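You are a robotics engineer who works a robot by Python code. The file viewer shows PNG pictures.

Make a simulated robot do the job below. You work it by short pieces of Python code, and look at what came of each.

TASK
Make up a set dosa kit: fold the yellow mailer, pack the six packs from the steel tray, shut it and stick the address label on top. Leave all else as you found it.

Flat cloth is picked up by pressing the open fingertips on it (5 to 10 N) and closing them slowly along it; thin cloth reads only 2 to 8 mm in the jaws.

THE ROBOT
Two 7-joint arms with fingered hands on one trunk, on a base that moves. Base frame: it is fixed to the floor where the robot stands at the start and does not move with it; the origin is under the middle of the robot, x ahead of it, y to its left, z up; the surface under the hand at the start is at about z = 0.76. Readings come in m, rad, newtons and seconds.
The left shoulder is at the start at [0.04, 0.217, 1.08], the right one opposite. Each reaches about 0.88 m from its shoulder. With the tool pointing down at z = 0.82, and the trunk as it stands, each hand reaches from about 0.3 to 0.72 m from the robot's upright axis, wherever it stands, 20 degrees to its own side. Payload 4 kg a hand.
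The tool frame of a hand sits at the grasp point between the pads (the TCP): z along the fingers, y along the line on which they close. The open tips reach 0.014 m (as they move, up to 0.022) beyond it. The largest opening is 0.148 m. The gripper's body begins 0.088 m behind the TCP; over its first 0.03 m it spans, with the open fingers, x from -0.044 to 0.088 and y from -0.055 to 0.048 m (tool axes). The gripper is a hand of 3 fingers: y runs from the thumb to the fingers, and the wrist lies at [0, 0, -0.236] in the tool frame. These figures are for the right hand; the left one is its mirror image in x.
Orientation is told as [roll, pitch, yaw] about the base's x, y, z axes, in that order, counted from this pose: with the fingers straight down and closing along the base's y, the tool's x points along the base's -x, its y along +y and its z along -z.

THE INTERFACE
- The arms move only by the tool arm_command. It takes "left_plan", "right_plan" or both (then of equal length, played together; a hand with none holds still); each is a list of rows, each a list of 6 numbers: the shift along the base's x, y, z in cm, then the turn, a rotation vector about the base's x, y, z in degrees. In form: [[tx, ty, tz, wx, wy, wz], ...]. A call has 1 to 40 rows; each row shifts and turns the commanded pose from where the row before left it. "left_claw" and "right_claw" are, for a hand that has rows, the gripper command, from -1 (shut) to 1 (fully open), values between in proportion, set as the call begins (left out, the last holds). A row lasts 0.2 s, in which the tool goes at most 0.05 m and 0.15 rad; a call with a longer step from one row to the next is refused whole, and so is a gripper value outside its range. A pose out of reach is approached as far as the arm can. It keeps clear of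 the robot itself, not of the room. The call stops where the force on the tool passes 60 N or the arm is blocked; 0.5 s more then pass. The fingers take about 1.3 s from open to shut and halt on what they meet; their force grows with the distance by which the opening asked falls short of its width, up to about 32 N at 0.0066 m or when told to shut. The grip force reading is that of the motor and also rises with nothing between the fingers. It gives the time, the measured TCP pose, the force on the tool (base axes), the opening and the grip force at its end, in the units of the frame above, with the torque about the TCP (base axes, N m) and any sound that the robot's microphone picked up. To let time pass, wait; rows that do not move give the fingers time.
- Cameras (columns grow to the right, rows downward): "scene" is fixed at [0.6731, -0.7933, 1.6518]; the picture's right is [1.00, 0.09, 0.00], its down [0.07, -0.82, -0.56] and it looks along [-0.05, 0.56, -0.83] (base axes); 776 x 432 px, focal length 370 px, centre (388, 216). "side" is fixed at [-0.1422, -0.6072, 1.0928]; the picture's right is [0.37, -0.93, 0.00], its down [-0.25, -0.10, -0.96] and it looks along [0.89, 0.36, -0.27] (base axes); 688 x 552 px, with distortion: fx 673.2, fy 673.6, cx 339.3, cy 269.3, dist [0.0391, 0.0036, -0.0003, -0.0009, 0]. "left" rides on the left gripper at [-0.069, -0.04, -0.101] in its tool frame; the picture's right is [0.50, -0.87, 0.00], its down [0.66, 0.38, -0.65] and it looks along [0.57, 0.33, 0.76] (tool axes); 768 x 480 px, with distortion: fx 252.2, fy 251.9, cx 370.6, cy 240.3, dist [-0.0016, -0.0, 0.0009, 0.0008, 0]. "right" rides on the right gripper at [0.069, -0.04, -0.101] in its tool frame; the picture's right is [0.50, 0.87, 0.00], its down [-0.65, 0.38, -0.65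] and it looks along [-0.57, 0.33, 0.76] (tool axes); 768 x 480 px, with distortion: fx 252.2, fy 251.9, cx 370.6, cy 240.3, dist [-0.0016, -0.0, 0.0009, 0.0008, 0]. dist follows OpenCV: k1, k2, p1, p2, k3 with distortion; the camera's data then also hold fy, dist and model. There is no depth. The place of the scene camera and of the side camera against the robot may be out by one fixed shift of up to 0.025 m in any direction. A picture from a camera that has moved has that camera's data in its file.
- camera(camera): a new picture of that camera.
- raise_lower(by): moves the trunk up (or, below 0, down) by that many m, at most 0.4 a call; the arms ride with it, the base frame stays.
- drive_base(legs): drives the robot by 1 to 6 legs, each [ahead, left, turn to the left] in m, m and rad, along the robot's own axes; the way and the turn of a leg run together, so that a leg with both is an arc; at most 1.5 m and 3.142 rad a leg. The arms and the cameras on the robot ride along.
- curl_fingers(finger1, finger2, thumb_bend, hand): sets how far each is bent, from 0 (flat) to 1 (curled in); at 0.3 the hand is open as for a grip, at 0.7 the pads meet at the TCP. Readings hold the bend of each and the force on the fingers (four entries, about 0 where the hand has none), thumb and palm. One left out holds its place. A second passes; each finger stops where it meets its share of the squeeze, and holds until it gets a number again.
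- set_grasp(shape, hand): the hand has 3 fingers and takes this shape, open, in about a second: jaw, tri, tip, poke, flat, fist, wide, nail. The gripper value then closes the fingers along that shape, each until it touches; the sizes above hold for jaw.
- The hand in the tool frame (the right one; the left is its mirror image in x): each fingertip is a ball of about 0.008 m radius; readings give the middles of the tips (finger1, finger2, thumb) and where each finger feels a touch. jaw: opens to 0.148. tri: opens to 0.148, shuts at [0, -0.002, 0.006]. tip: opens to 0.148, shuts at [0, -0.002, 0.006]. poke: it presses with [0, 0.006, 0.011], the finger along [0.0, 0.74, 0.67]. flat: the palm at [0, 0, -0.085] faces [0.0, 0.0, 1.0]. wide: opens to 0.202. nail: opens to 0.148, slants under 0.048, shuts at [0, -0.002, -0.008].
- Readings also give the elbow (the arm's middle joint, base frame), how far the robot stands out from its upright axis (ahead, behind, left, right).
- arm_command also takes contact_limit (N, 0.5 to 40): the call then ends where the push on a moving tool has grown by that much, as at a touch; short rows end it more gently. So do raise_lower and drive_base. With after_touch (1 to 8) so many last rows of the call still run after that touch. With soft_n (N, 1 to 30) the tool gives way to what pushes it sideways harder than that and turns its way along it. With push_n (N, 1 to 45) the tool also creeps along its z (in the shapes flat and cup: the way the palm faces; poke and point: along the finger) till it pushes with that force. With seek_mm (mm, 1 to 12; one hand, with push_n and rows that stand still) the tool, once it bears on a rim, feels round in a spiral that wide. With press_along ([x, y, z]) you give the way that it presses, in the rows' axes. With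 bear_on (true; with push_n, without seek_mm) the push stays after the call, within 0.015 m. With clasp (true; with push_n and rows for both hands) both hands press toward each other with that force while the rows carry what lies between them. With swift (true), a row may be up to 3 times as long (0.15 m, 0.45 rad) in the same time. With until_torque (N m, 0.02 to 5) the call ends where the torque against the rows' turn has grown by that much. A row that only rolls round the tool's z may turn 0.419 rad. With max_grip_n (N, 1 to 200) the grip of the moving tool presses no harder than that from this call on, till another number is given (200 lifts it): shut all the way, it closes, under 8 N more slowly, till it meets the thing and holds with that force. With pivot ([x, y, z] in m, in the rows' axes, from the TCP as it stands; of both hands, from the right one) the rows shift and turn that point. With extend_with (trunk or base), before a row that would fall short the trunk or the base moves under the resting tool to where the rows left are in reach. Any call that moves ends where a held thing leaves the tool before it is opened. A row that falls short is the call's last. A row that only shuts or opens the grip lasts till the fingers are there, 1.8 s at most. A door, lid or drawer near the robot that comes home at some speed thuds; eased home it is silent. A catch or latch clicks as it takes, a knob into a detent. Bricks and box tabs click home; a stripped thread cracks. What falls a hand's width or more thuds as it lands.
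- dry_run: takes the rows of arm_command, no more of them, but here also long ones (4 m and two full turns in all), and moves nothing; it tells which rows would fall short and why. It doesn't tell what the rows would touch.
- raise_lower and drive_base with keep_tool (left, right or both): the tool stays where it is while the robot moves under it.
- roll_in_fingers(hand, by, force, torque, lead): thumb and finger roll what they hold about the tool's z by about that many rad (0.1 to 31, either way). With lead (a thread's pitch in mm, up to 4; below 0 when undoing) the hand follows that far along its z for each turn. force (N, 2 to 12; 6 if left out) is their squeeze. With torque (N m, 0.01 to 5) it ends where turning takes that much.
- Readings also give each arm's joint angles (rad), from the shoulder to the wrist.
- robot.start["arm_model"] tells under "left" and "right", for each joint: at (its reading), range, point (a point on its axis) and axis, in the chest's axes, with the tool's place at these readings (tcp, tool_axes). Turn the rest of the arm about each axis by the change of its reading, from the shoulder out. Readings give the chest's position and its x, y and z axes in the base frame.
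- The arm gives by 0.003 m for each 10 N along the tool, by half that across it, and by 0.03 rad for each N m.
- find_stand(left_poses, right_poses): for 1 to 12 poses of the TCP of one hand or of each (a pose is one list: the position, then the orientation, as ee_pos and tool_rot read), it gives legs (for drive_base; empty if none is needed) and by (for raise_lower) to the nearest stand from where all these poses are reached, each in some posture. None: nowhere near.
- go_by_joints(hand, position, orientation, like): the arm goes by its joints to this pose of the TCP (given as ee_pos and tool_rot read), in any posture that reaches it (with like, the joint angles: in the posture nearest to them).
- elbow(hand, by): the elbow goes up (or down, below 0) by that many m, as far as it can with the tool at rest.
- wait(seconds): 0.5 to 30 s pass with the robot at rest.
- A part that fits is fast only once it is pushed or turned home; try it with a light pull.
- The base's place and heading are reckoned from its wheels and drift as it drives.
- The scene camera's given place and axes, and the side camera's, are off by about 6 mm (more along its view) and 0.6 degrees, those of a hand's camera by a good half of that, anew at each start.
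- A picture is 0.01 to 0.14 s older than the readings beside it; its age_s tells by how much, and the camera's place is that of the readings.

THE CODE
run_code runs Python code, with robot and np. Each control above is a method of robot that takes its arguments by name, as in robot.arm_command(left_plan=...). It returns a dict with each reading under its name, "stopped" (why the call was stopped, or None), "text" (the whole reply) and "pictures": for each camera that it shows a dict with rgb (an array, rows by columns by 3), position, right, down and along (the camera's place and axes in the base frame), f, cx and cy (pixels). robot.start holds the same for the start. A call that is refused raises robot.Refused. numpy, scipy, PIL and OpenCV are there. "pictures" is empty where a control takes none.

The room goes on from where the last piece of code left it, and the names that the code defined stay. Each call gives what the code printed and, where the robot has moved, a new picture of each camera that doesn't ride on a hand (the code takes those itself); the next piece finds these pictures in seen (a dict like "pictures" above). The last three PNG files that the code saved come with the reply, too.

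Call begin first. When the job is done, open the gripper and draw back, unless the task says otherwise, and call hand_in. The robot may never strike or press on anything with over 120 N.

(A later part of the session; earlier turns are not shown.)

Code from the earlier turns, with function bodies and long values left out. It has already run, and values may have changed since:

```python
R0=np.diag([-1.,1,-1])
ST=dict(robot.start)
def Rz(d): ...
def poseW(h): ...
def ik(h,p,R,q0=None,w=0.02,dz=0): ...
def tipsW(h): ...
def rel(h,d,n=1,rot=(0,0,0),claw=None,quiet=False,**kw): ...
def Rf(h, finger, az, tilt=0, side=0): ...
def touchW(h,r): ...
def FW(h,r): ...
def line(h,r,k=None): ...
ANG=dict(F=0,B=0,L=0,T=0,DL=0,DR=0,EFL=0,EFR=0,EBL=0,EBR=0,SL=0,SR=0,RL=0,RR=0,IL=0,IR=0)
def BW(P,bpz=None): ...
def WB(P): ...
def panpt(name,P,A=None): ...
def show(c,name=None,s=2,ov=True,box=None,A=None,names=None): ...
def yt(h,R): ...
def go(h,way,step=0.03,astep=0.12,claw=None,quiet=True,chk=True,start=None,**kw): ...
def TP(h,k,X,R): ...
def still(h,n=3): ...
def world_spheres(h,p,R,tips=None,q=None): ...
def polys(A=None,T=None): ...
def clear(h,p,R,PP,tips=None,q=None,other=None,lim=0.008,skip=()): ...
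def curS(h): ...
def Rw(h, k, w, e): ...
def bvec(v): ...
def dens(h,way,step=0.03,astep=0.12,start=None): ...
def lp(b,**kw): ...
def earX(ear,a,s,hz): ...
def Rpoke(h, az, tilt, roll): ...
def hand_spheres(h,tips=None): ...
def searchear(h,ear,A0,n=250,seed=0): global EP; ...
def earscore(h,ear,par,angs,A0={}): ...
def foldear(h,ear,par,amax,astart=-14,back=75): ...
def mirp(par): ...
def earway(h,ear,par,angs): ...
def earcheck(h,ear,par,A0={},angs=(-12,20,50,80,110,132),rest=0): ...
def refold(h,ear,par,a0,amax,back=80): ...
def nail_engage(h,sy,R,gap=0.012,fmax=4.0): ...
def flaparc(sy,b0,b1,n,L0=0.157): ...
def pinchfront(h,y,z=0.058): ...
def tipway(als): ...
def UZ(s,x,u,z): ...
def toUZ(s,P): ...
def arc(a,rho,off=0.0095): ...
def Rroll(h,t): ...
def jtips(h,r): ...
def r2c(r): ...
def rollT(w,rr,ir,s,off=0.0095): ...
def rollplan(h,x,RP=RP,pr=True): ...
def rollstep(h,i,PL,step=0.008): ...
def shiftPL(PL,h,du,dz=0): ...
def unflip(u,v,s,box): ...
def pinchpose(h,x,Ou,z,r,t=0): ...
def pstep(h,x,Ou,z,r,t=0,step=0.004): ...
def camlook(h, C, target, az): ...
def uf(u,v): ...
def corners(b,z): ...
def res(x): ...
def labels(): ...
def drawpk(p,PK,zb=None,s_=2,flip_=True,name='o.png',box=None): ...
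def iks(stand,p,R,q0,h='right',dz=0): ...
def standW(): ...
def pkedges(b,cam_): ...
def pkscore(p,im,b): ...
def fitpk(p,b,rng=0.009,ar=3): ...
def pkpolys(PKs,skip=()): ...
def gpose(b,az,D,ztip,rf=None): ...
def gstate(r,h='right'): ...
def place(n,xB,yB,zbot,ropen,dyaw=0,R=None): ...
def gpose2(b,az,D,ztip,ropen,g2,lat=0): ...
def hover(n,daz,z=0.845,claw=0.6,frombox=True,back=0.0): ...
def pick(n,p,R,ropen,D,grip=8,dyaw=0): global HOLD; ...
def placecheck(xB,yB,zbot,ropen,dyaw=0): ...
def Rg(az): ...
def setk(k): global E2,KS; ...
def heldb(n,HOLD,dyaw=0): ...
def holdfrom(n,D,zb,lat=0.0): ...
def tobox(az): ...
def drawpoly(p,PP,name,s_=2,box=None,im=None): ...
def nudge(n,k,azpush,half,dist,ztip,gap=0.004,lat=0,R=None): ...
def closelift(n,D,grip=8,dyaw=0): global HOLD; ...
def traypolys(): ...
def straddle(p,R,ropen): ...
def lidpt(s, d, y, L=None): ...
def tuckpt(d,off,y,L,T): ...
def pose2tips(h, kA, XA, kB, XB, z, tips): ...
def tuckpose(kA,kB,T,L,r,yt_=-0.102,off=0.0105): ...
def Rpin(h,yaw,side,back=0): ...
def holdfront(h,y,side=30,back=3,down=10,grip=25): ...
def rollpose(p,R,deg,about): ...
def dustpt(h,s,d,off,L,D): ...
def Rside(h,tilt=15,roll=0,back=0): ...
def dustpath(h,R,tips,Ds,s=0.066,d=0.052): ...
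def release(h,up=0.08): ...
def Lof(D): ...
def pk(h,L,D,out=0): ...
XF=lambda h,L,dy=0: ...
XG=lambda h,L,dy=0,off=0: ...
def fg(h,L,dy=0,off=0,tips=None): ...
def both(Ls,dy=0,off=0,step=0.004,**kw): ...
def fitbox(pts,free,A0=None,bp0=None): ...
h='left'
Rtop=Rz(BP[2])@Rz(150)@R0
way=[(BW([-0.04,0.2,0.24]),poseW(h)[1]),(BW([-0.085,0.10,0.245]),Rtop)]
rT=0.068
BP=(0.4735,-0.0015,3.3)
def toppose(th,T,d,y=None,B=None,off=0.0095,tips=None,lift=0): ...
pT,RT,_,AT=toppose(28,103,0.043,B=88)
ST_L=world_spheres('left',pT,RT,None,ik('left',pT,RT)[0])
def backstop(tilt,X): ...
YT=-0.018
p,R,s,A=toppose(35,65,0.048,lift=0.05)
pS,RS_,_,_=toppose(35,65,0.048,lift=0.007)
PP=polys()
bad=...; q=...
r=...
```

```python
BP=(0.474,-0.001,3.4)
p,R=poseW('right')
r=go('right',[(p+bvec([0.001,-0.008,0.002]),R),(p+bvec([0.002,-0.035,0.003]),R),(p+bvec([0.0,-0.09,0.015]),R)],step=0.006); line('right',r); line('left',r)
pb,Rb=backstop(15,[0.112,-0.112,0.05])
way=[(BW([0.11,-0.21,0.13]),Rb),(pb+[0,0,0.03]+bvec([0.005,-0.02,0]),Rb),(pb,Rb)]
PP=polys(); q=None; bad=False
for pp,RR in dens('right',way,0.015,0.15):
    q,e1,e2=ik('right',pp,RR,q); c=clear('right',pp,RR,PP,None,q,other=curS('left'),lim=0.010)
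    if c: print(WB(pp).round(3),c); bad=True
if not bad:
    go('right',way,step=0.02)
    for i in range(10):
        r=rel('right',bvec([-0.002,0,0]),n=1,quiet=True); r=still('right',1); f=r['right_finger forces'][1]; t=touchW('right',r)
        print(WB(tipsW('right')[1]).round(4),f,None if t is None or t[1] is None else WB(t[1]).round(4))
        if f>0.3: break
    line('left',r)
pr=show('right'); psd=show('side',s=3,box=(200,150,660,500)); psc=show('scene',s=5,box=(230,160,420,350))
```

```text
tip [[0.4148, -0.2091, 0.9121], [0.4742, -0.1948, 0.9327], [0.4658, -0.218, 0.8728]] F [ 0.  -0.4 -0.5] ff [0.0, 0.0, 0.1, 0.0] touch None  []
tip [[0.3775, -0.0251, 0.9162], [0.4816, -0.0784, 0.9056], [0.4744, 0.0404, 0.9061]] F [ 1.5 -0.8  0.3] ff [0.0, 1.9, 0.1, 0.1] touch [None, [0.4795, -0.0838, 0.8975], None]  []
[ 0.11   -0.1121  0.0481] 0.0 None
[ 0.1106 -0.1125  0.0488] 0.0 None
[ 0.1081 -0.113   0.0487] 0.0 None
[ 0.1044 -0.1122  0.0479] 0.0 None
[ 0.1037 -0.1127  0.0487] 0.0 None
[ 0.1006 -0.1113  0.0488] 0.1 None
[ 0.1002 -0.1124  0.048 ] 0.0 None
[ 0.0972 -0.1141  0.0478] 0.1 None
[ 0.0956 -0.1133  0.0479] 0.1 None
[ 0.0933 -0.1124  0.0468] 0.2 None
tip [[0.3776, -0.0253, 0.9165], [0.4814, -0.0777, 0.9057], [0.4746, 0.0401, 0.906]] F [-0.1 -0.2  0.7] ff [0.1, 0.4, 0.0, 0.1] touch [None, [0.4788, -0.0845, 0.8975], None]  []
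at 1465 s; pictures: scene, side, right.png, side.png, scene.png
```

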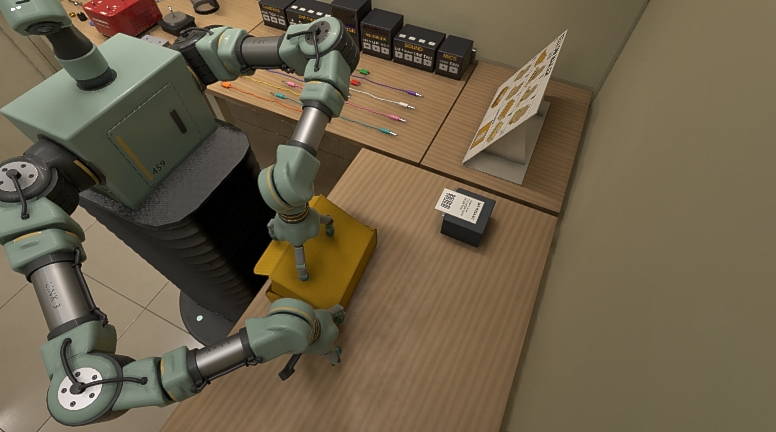

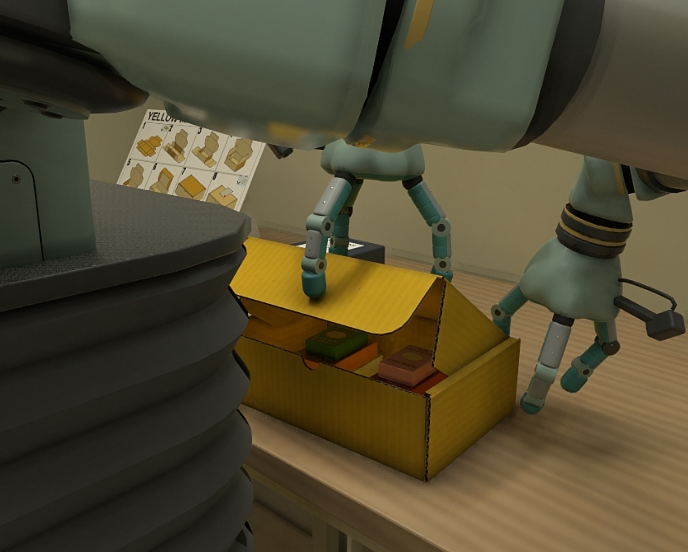

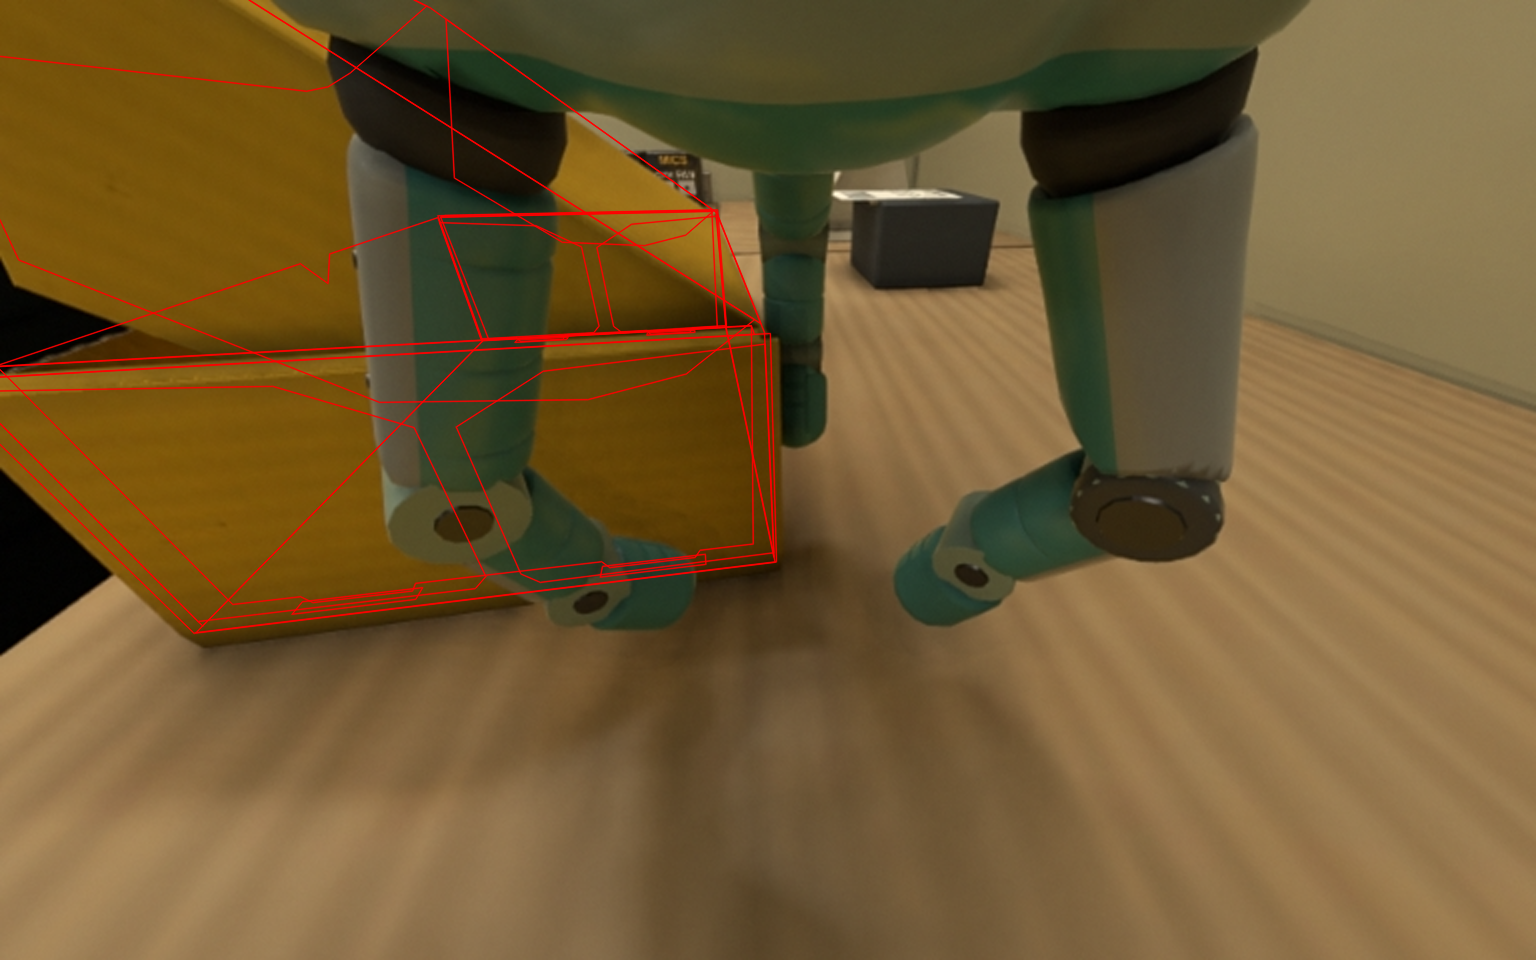

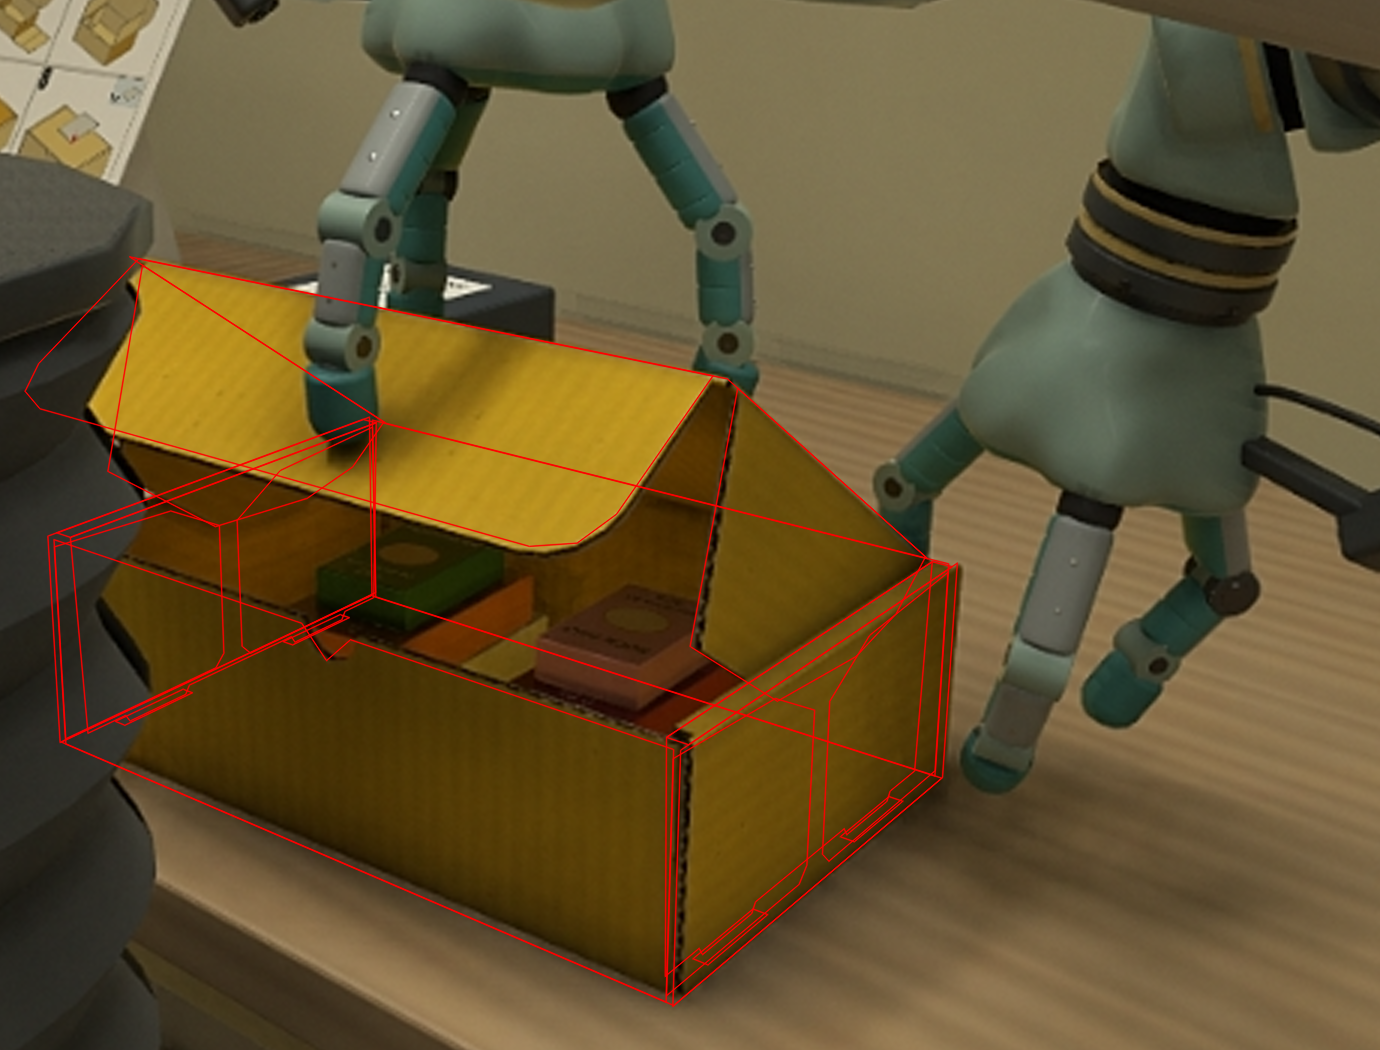

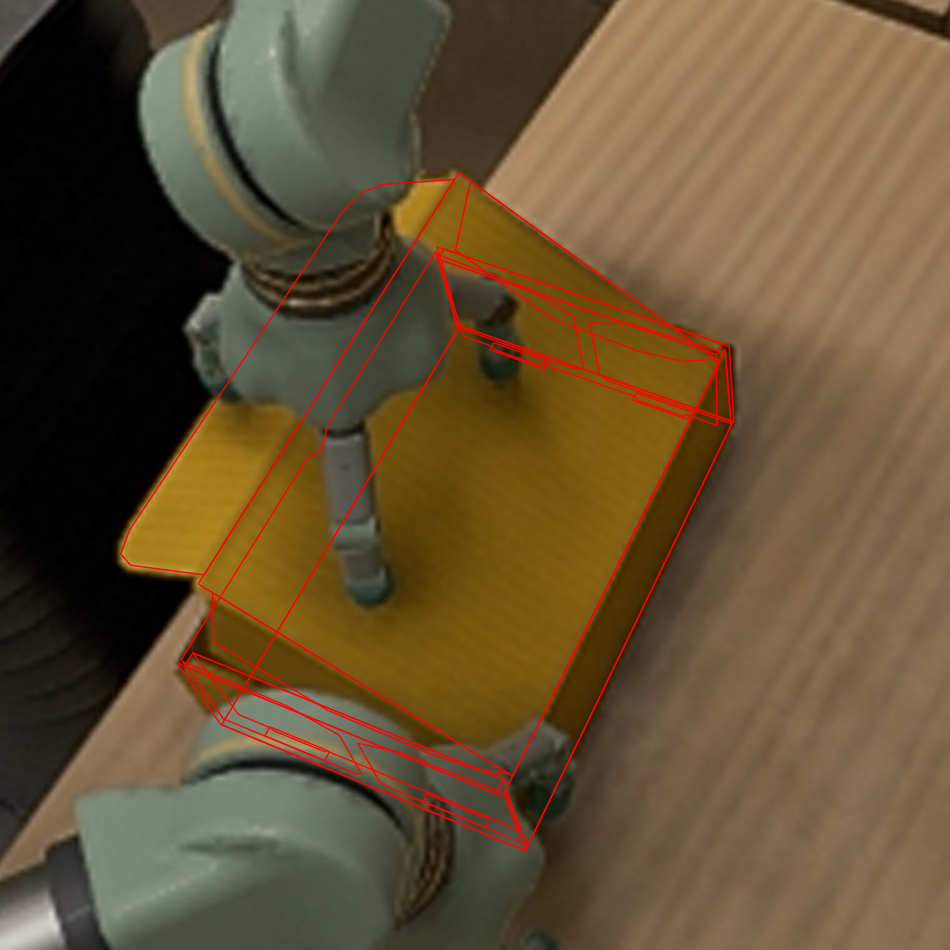

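```python
BP=(0.4755,-0.002,3.6); YT=-0.017
def top(th,T,d,B,**kw):
    p,R,s,A=toppose(th,T,d,B=B,tips=TT); r=go('left',[(p,R)],step=0.003,astep=0.03,**kw); r=still('left',2)
    fl=r['left_finger forces']; t=touchW('left',r); Tp=WB(tipsW('left'))
    print((th,T),'tuck tip',Tp[0].round(4),'lid tips',((Tp[1]+Tp[2])/2).round(4),'ff',fl[:2]+fl[4:5],'F',FW('left',r).round(1),'back',r['right_finger forces'][1],None if t is None or t[0] is None else WB(t[0]).round(4))
    return r,A
TT=[np.array(t) for t in ST['left_fingertips']]
for a in [(32,66,0.048,90.5),(30,72,0.047,90.5),(29.5,82,0.046,90),(29,92,0.044,89),(28.5,102,0.043,88.5)]:
    r,A=top(*a)
pr=show('right',A=A); psd=show('side',s=3,box=(200,150,660,500),A=A); pl=show('left',A=A)
```

```text
(32, 66) tuck tip [-0.1007 -0.015   0.1438] lid tips [ 0.0011 -0.0152  0.141 ] ff [0.9, 0.8, 0.0] F [ 0.2 -0.4  1.3] back 0.2 [-0.0969 -0.0148  0.1395]
(30, 72) tuck tip [-0.1016 -0.017   0.1343] lid tips [ 0.0001 -0.0186  0.1356] ff [1.4, 1.5, 0.1] F [-1.2  1.1  2.6] back 0.3 [-0.0977 -0.0163  0.1288]
(29.5, 82) tuck tip [-0.0941 -0.0155  0.1271] lid tips [ 0.0075 -0.0165  0.1319] ff [2.7, 0.0, 0.1] F [-2.7  0.2  1.4] back 0.4 [-0.0887 -0.0169  0.1224]
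(29, 92) tuck tip [-0.0877 -0.0182  0.1206] lid tips [ 0.0144 -0.0177  0.1272] ff [3.7, 0.0, 0.0] F [-3.   0.2  1.7] back 1.0 [-0.0819 -0.0193  0.1181]
(28.5, 102) tuck tip [-0.0801 -0.0172  0.1178] lid tips [ 0.0219 -0.0172  0.1252] ff [3.6, 0.0, 0.1] F [-3.5  0.5  2.1] back 2.2 [-0.0741 -0.0168  0.1167]
at 1474 s; pictures: scene, side, right.png, side.png, left.png
```

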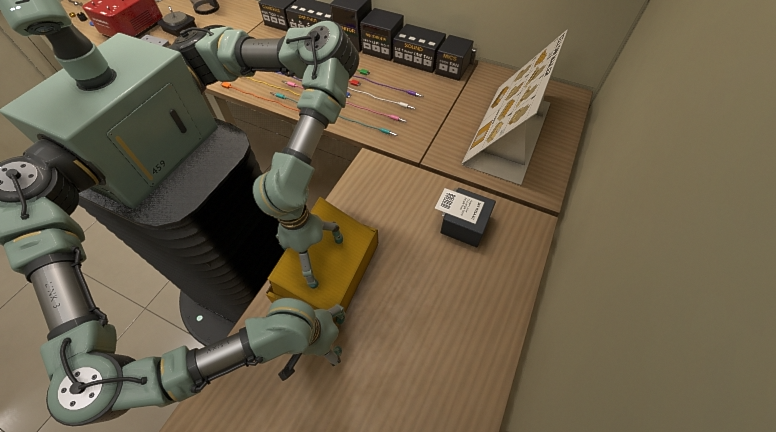

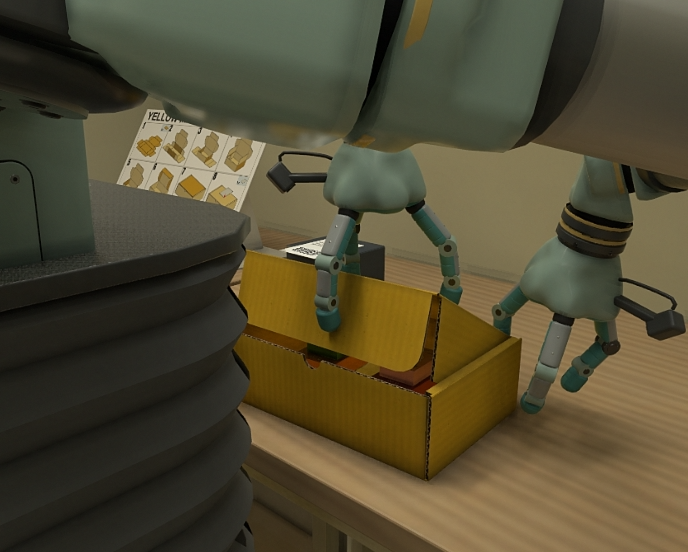

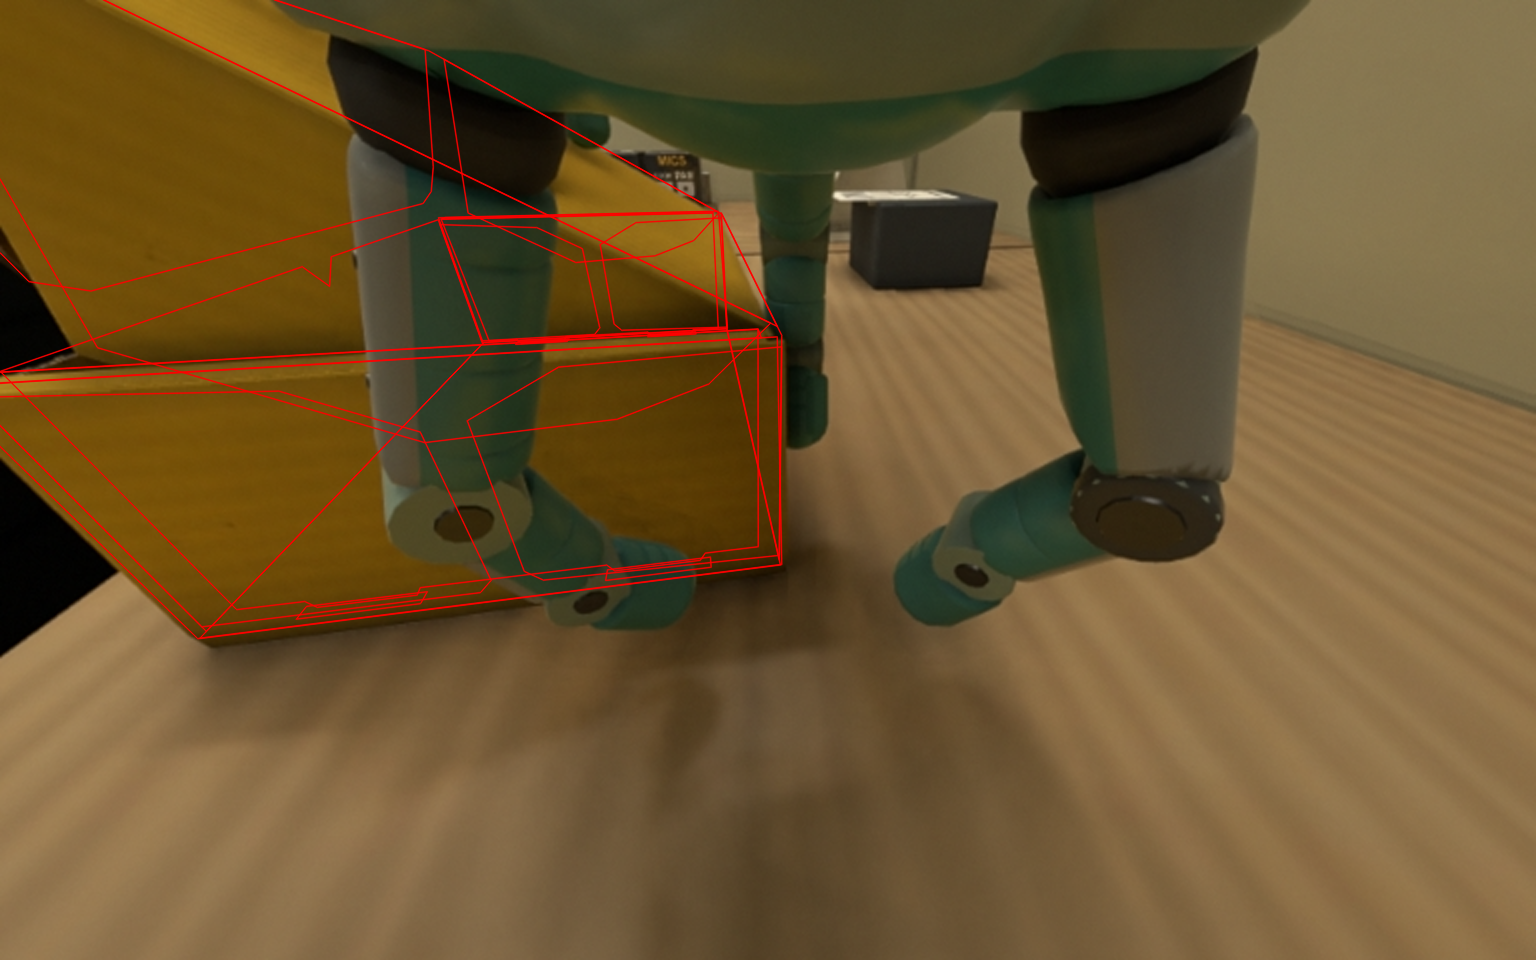

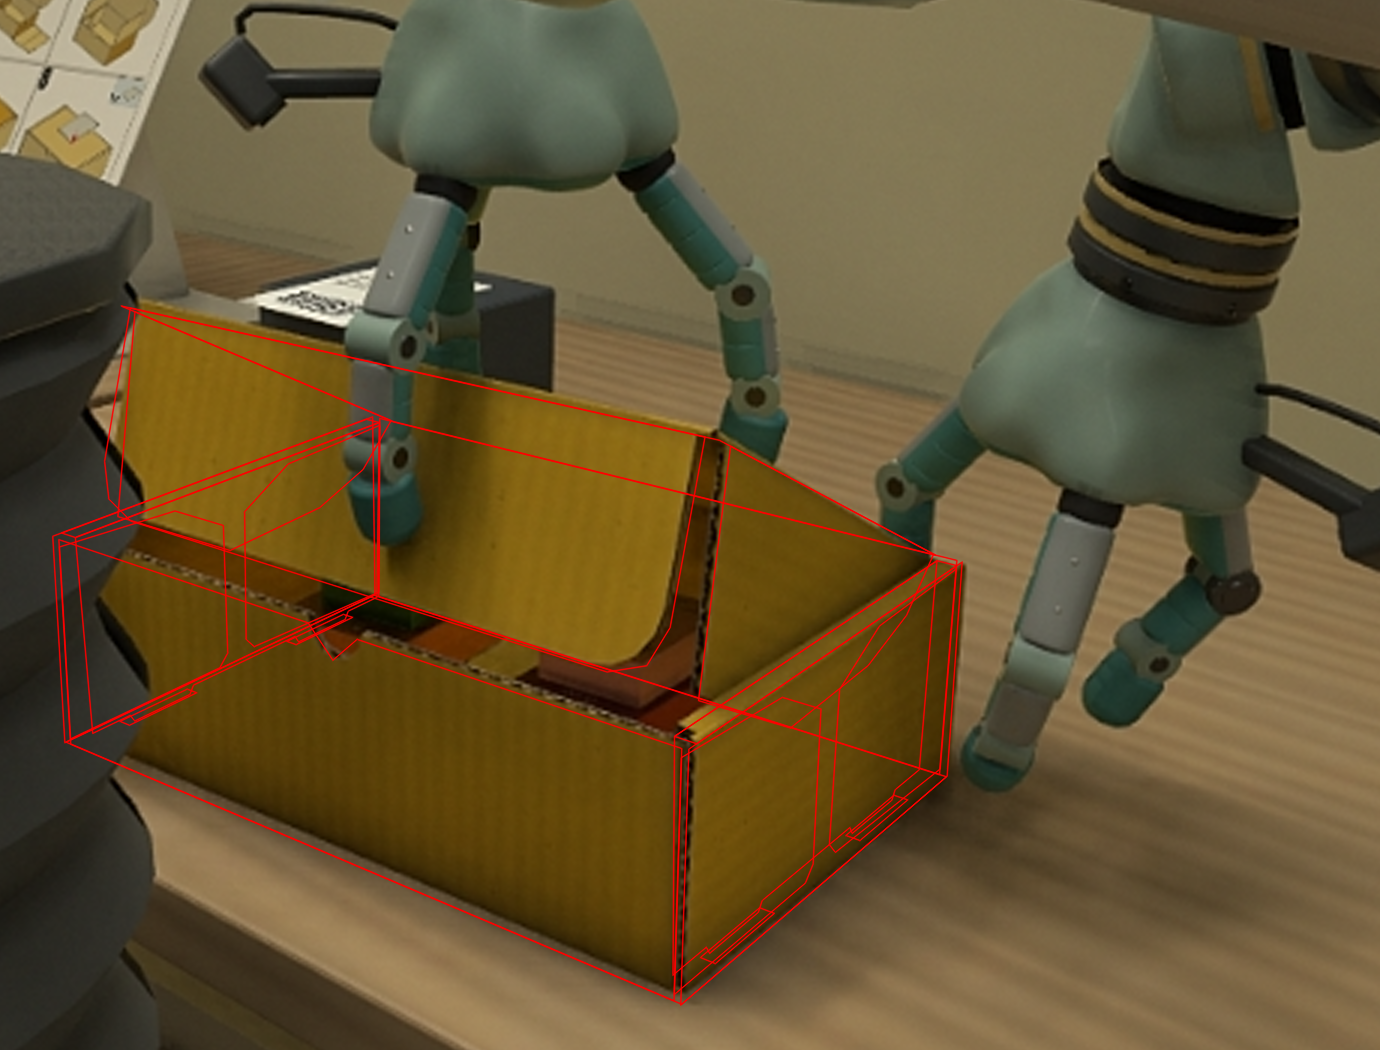

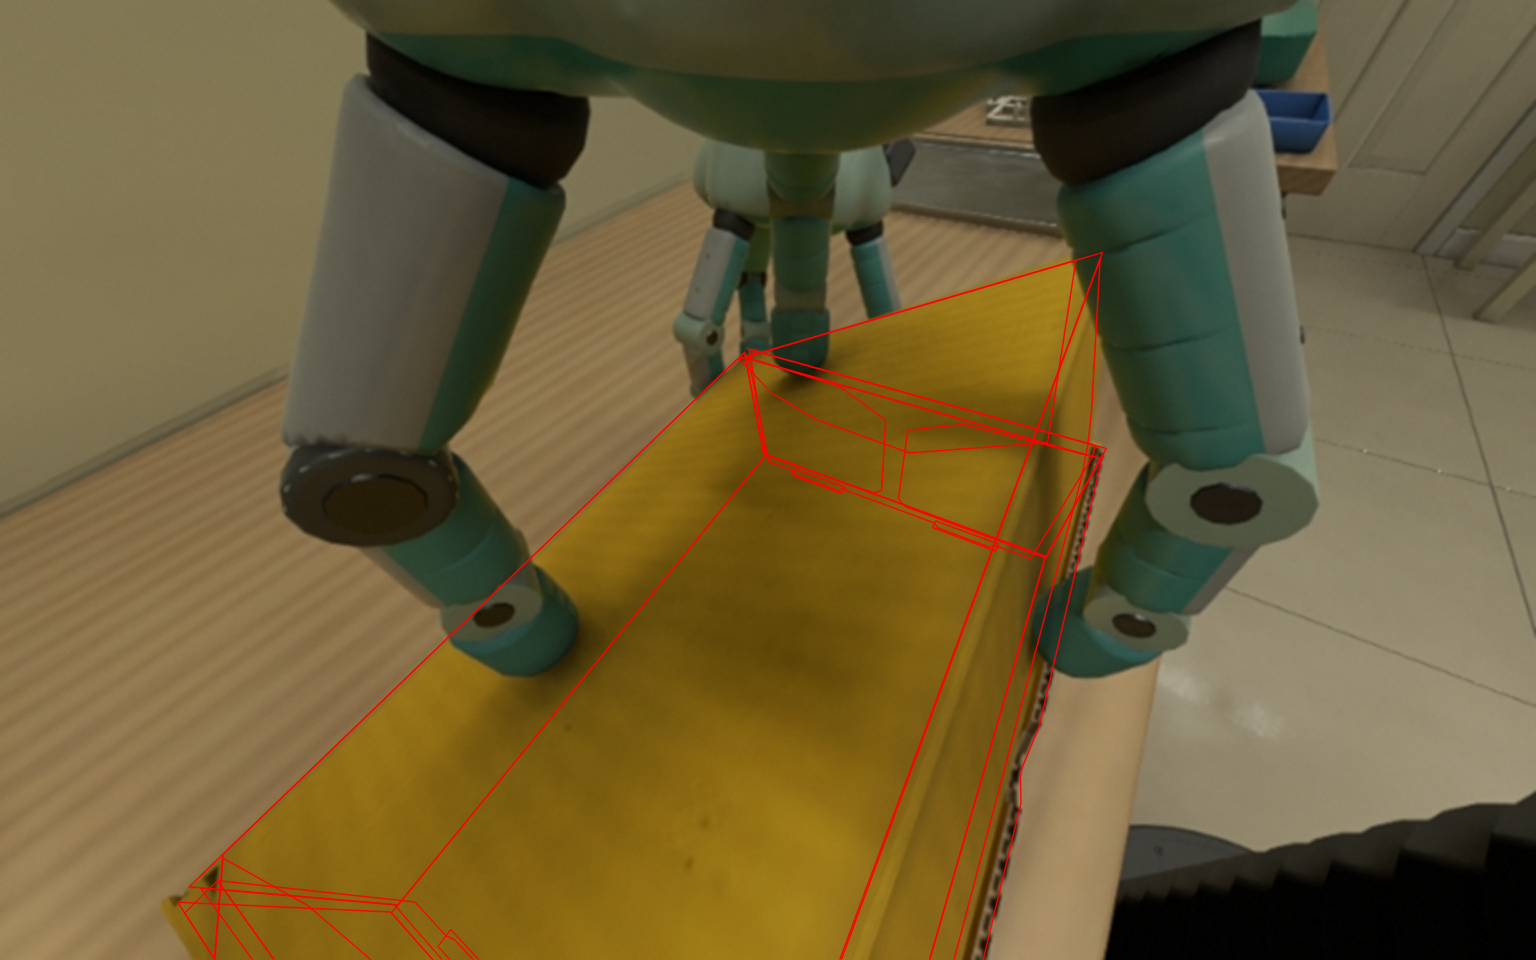

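```python
show(pl,name='a.png',s=8,ov=False,box=(200,0,330,140))
print('cam B',WB(pl['position']).round(4), panpt('T',[(0.396,0)],A)[0].round(4))
```

```text
cam B [-0.0559  0.0534  0.2268] [-0.0775  0.      0.0886]
at 1474 s; pictures: a.png
```

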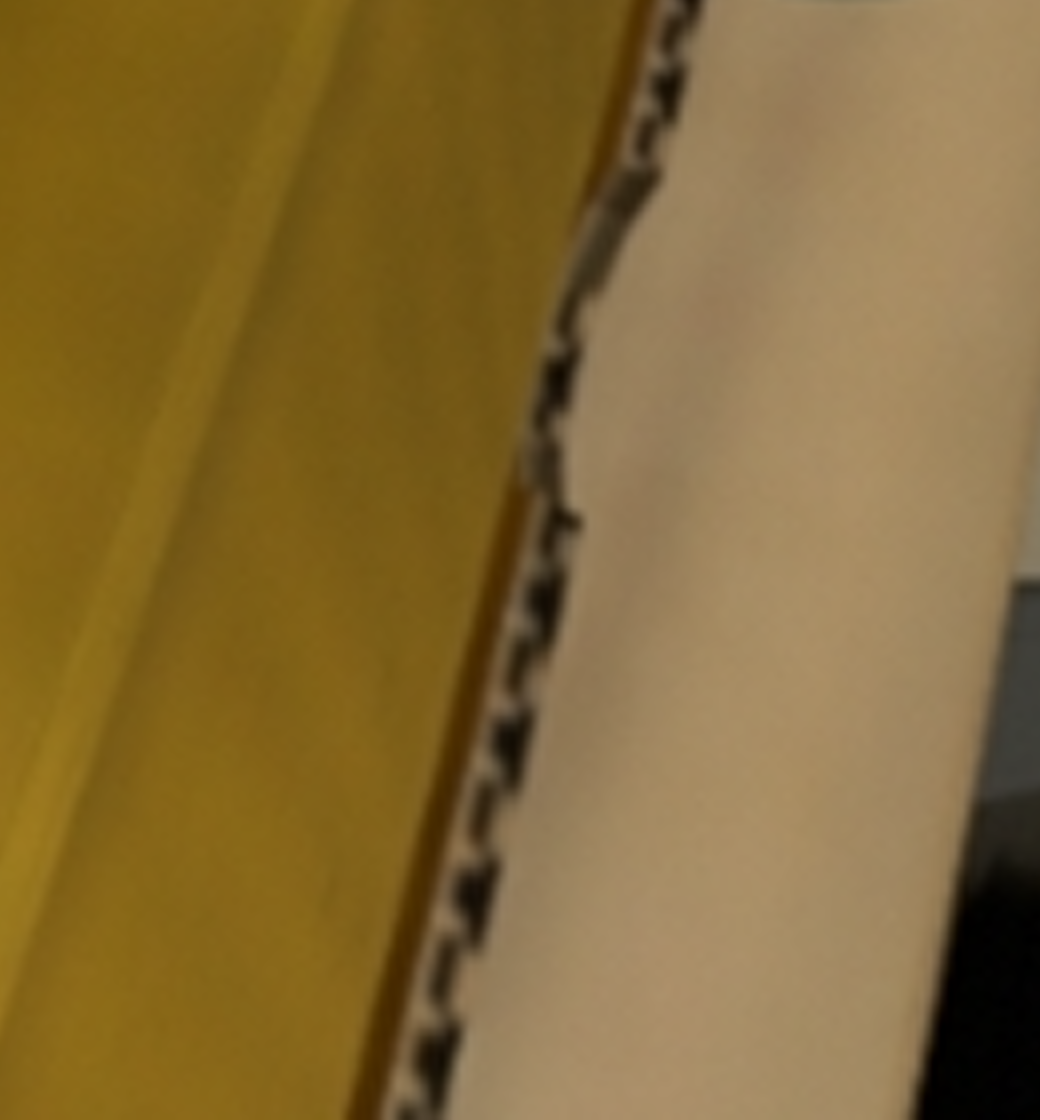

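```python
for a in [(26.5,102.5,0.043,88.5),(24.5,102.5,0.043,88.5),(22.5,102.5,0.043,88.5)]:
    r,A=top(*a)
    if FW('left',r)[2]>9: break
psd=show('side',s=3,box=(200,150,660,500),ov=False); pl=show('left',ov=False); show(pl,name='a.png',s=8,ov=False,box=(200,0,330,140))
```

```text
(26.5, 102.5) tuck tip [-0.0811 -0.0182  0.1094] lid tips [ 0.0205 -0.0177  0.1207] ff [3.4, 0.0, 0.0] F [-3.3  1.   1.6] back 2.5 [-0.075  -0.0176  0.1077]
(24.5, 102.5) tuck tip [-0.0786 -0.0169  0.1049] lid tips [ 0.0211 -0.0177  0.1198] ff [3.1, 0.0, 0.0] F [-3.1  0.2  2. ] back 2.8 [-0.0723 -0.0172  0.1038]
(22.5, 102.5) tuck tip [-0.0807 -0.0166  0.0961] lid tips [ 0.0184 -0.0169  0.1147] ff [2.3, 0.2, 0.0] F [-2.1 -0.2  1.7] back 2.7 [-0.0756 -0.0172  0.0957]
at 1479 s; pictures: scene, side, side.png, left.png, a.png
```

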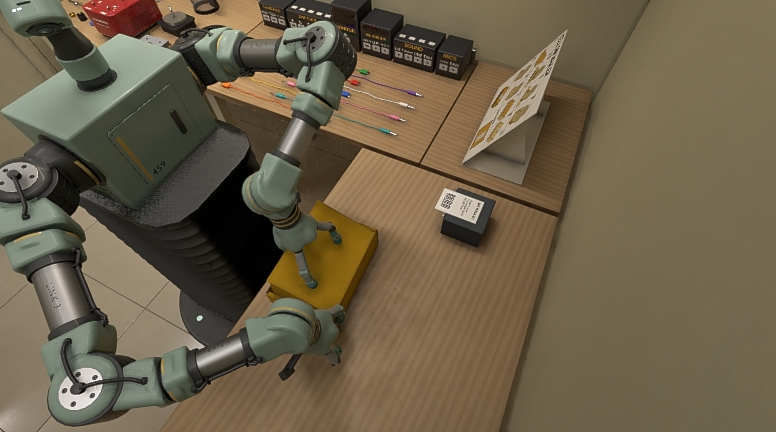

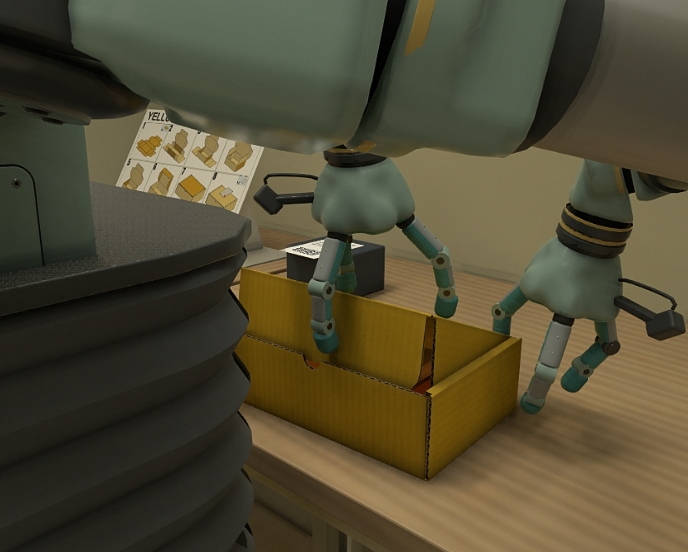

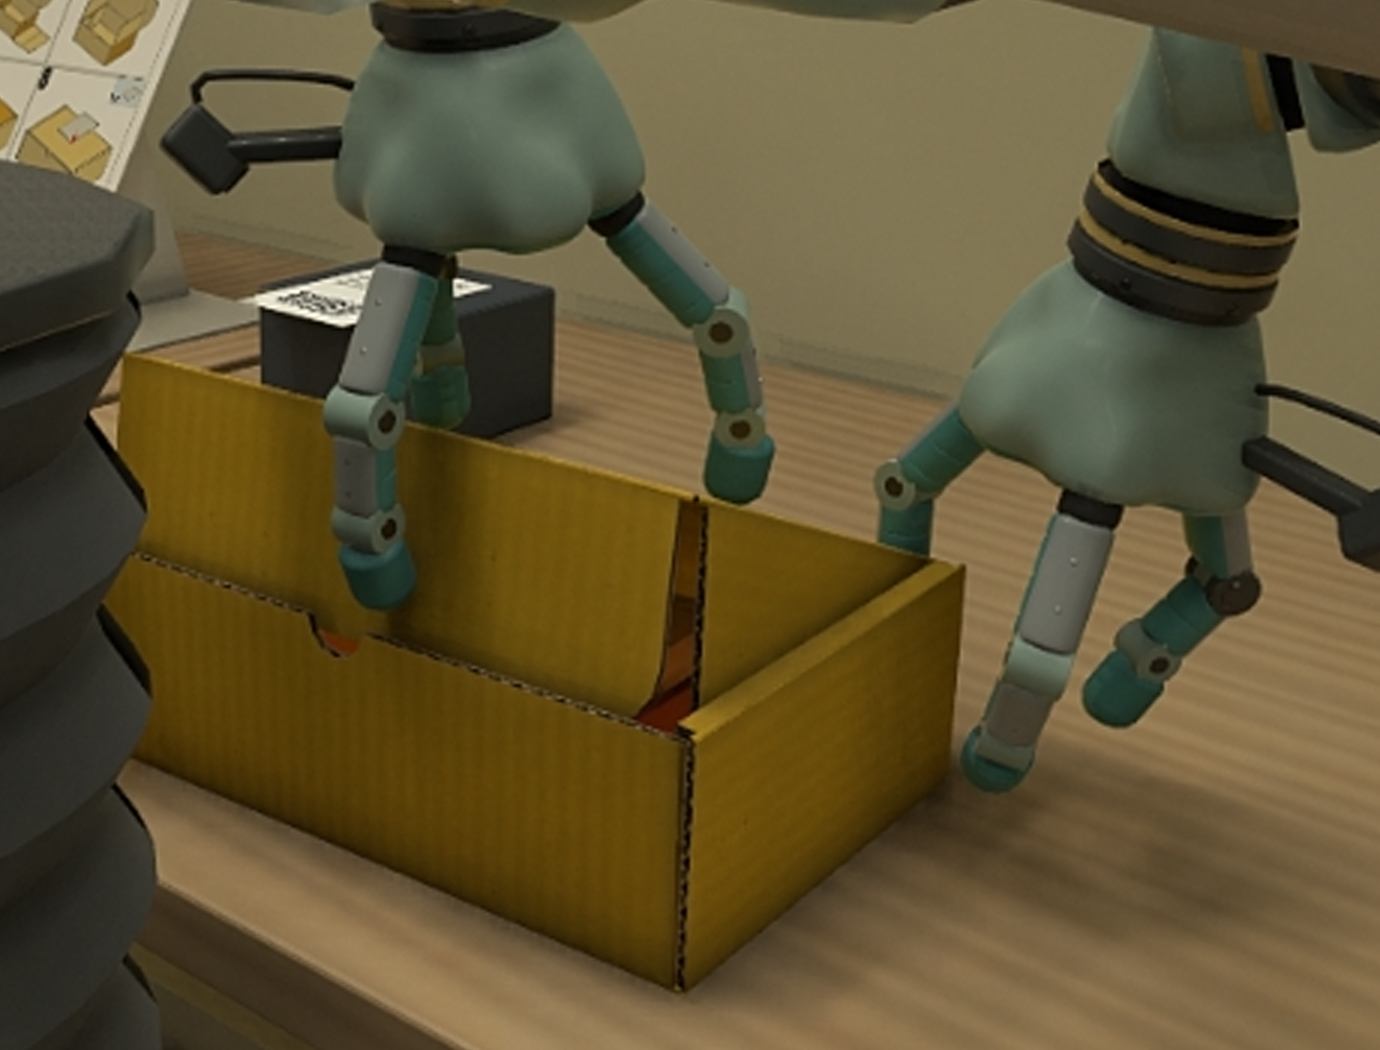

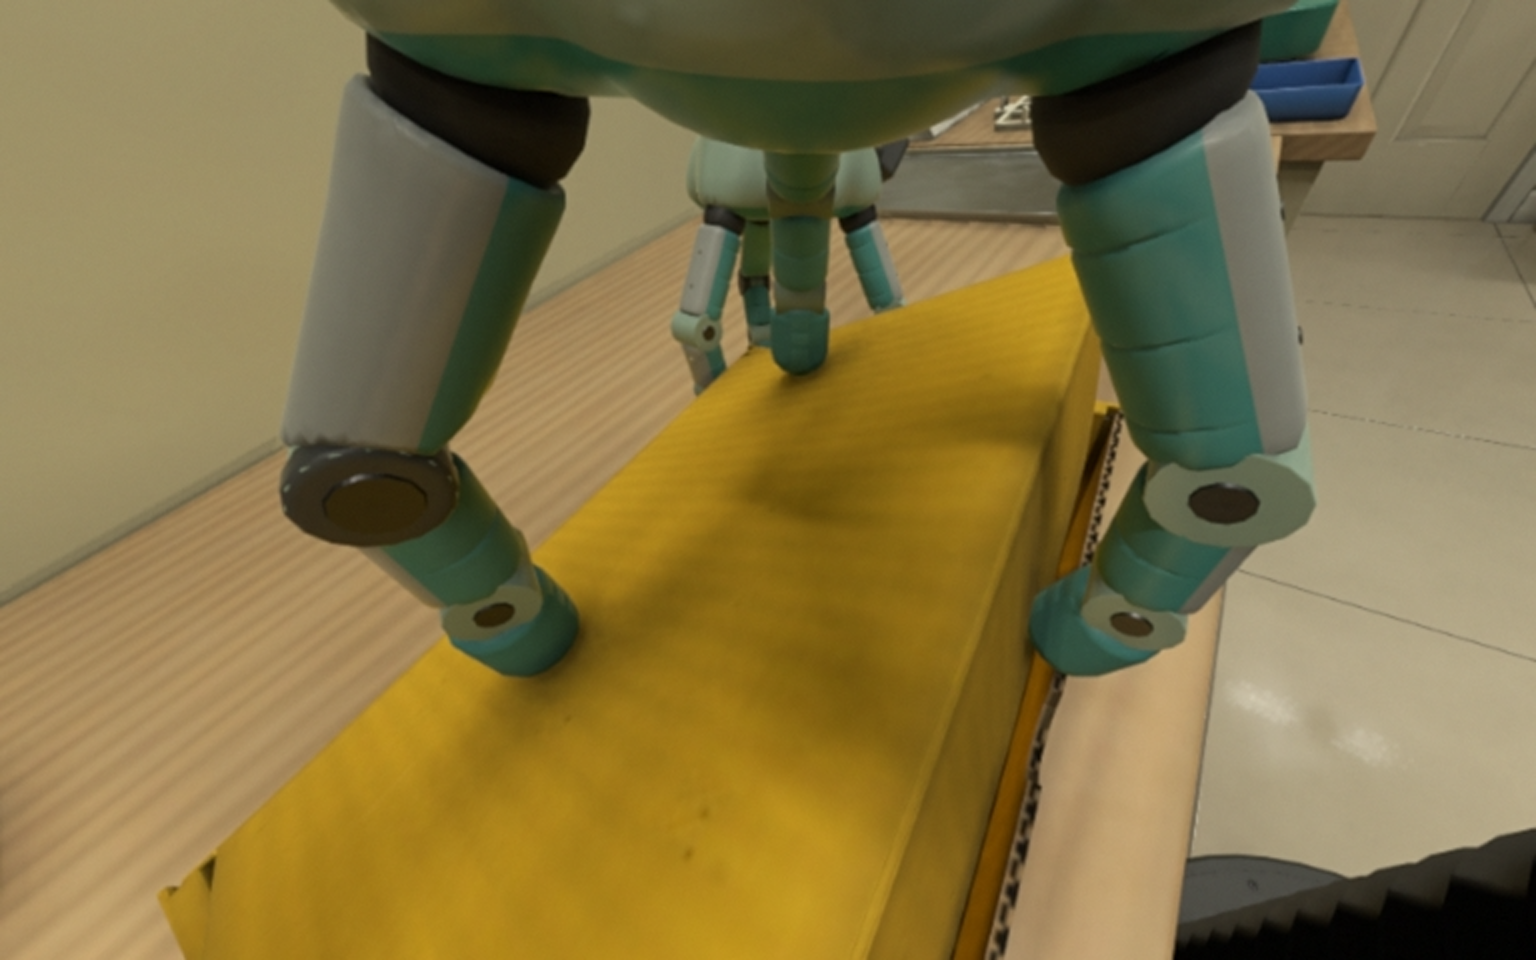

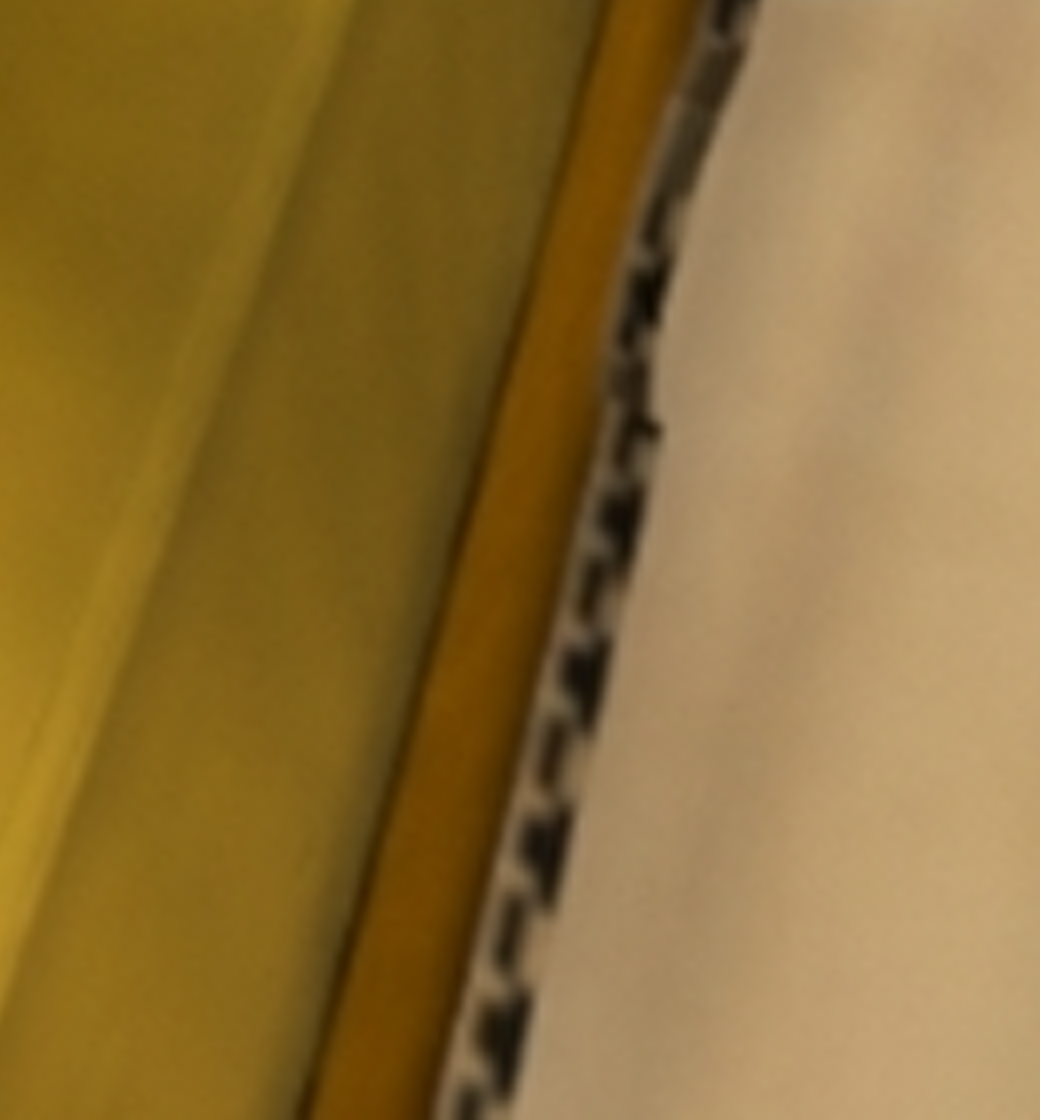

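```python
def top2(xl,th,zf,y=None):
    # lid fingers at box x=xl on a lid opened th deg; front finger at height zf
    y=YT if y is None else y
    a=TT[0]; m=(TT[1]+TT[2])/2; D=np.linalg.norm(m-a)
    XL=np.array([xl,y,0.0775+(0.086-xl)*np.tan(np.radians(th))+0.0095/np.cos(np.radians(th))])
    XT=np.array([xl-np.sqrt(D**2-(XL[2]-zf)**2),y,zf])
    e=bvec((XL-XT)/D); yv=bvec([0,1,0]); et=(m-a)/D; yt_=TT[2]-TT[1]; yt_=yt_-et*(et@yt_); yt_/=np.linalg.norm(yt_)
    R=np.stack([e,yv,np.cross(e,yv)],1)@np.stack([et,yt_,np.cross(et,yt_)],1).T
    return BW(XT)-R@a,R
def rep():
    r=still('left',2); fl=r['left_finger forces']; Tp=WB(tipsW('left'))
    print('front',Tp[0].round(4),'lid',Tp[1].round(4),Tp[2].round(4),'ff',fl[:2]+fl[4:5],'F',FW('left',r).round(1),'back',r['right_finger forces'][1]); return r
for a in [(0.0185,19.5,0.096),(0.008,18,0.098),(-0.012,16,0.10),(-0.025,12,0.095)]:
    r=go('left',[top2(*a)],step=0.003,astep=0.03); r=rep()
    if FW('left',r)[2]>12: break
psd=show('side',s=3,box=(200,150,660,500),ov=False); pl=show('left',ov=False)
```

```text
front [-0.0834 -0.0156  0.0968] lid [ 0.0188 -0.0771  0.1143] [0.018  0.0426 0.1135] ff [2.7, 2.8, 0.1] F [-1.8  0.4  3. ] back 2.8
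front [-0.088  -0.0176  0.0968] lid [ 0.0102 -0.0773  0.1145] [0.0107 0.0419 0.1133] ff [0.0, 4.4, 0.1] F [2.6 0.6 3.7] back 0.0
front [-0.1128 -0.0182  0.0989] lid [-0.0124 -0.0778  0.117 ] [-0.0121  0.0414  0.1161] ff [0.0, 3.2, 0.1] F [ 2.5 -0.1  2.7] back 0.1
front [-0.1274 -0.017   0.0939] lid [-0.0277 -0.0745  0.1109] [-0.0268  0.0427  0.111 ] ff [0.0, 1.5, 0.1] F [ 1.1 -0.3  1.8] back 0.1
at 1488 s; pictures: scene, side, side.png, left.png
```

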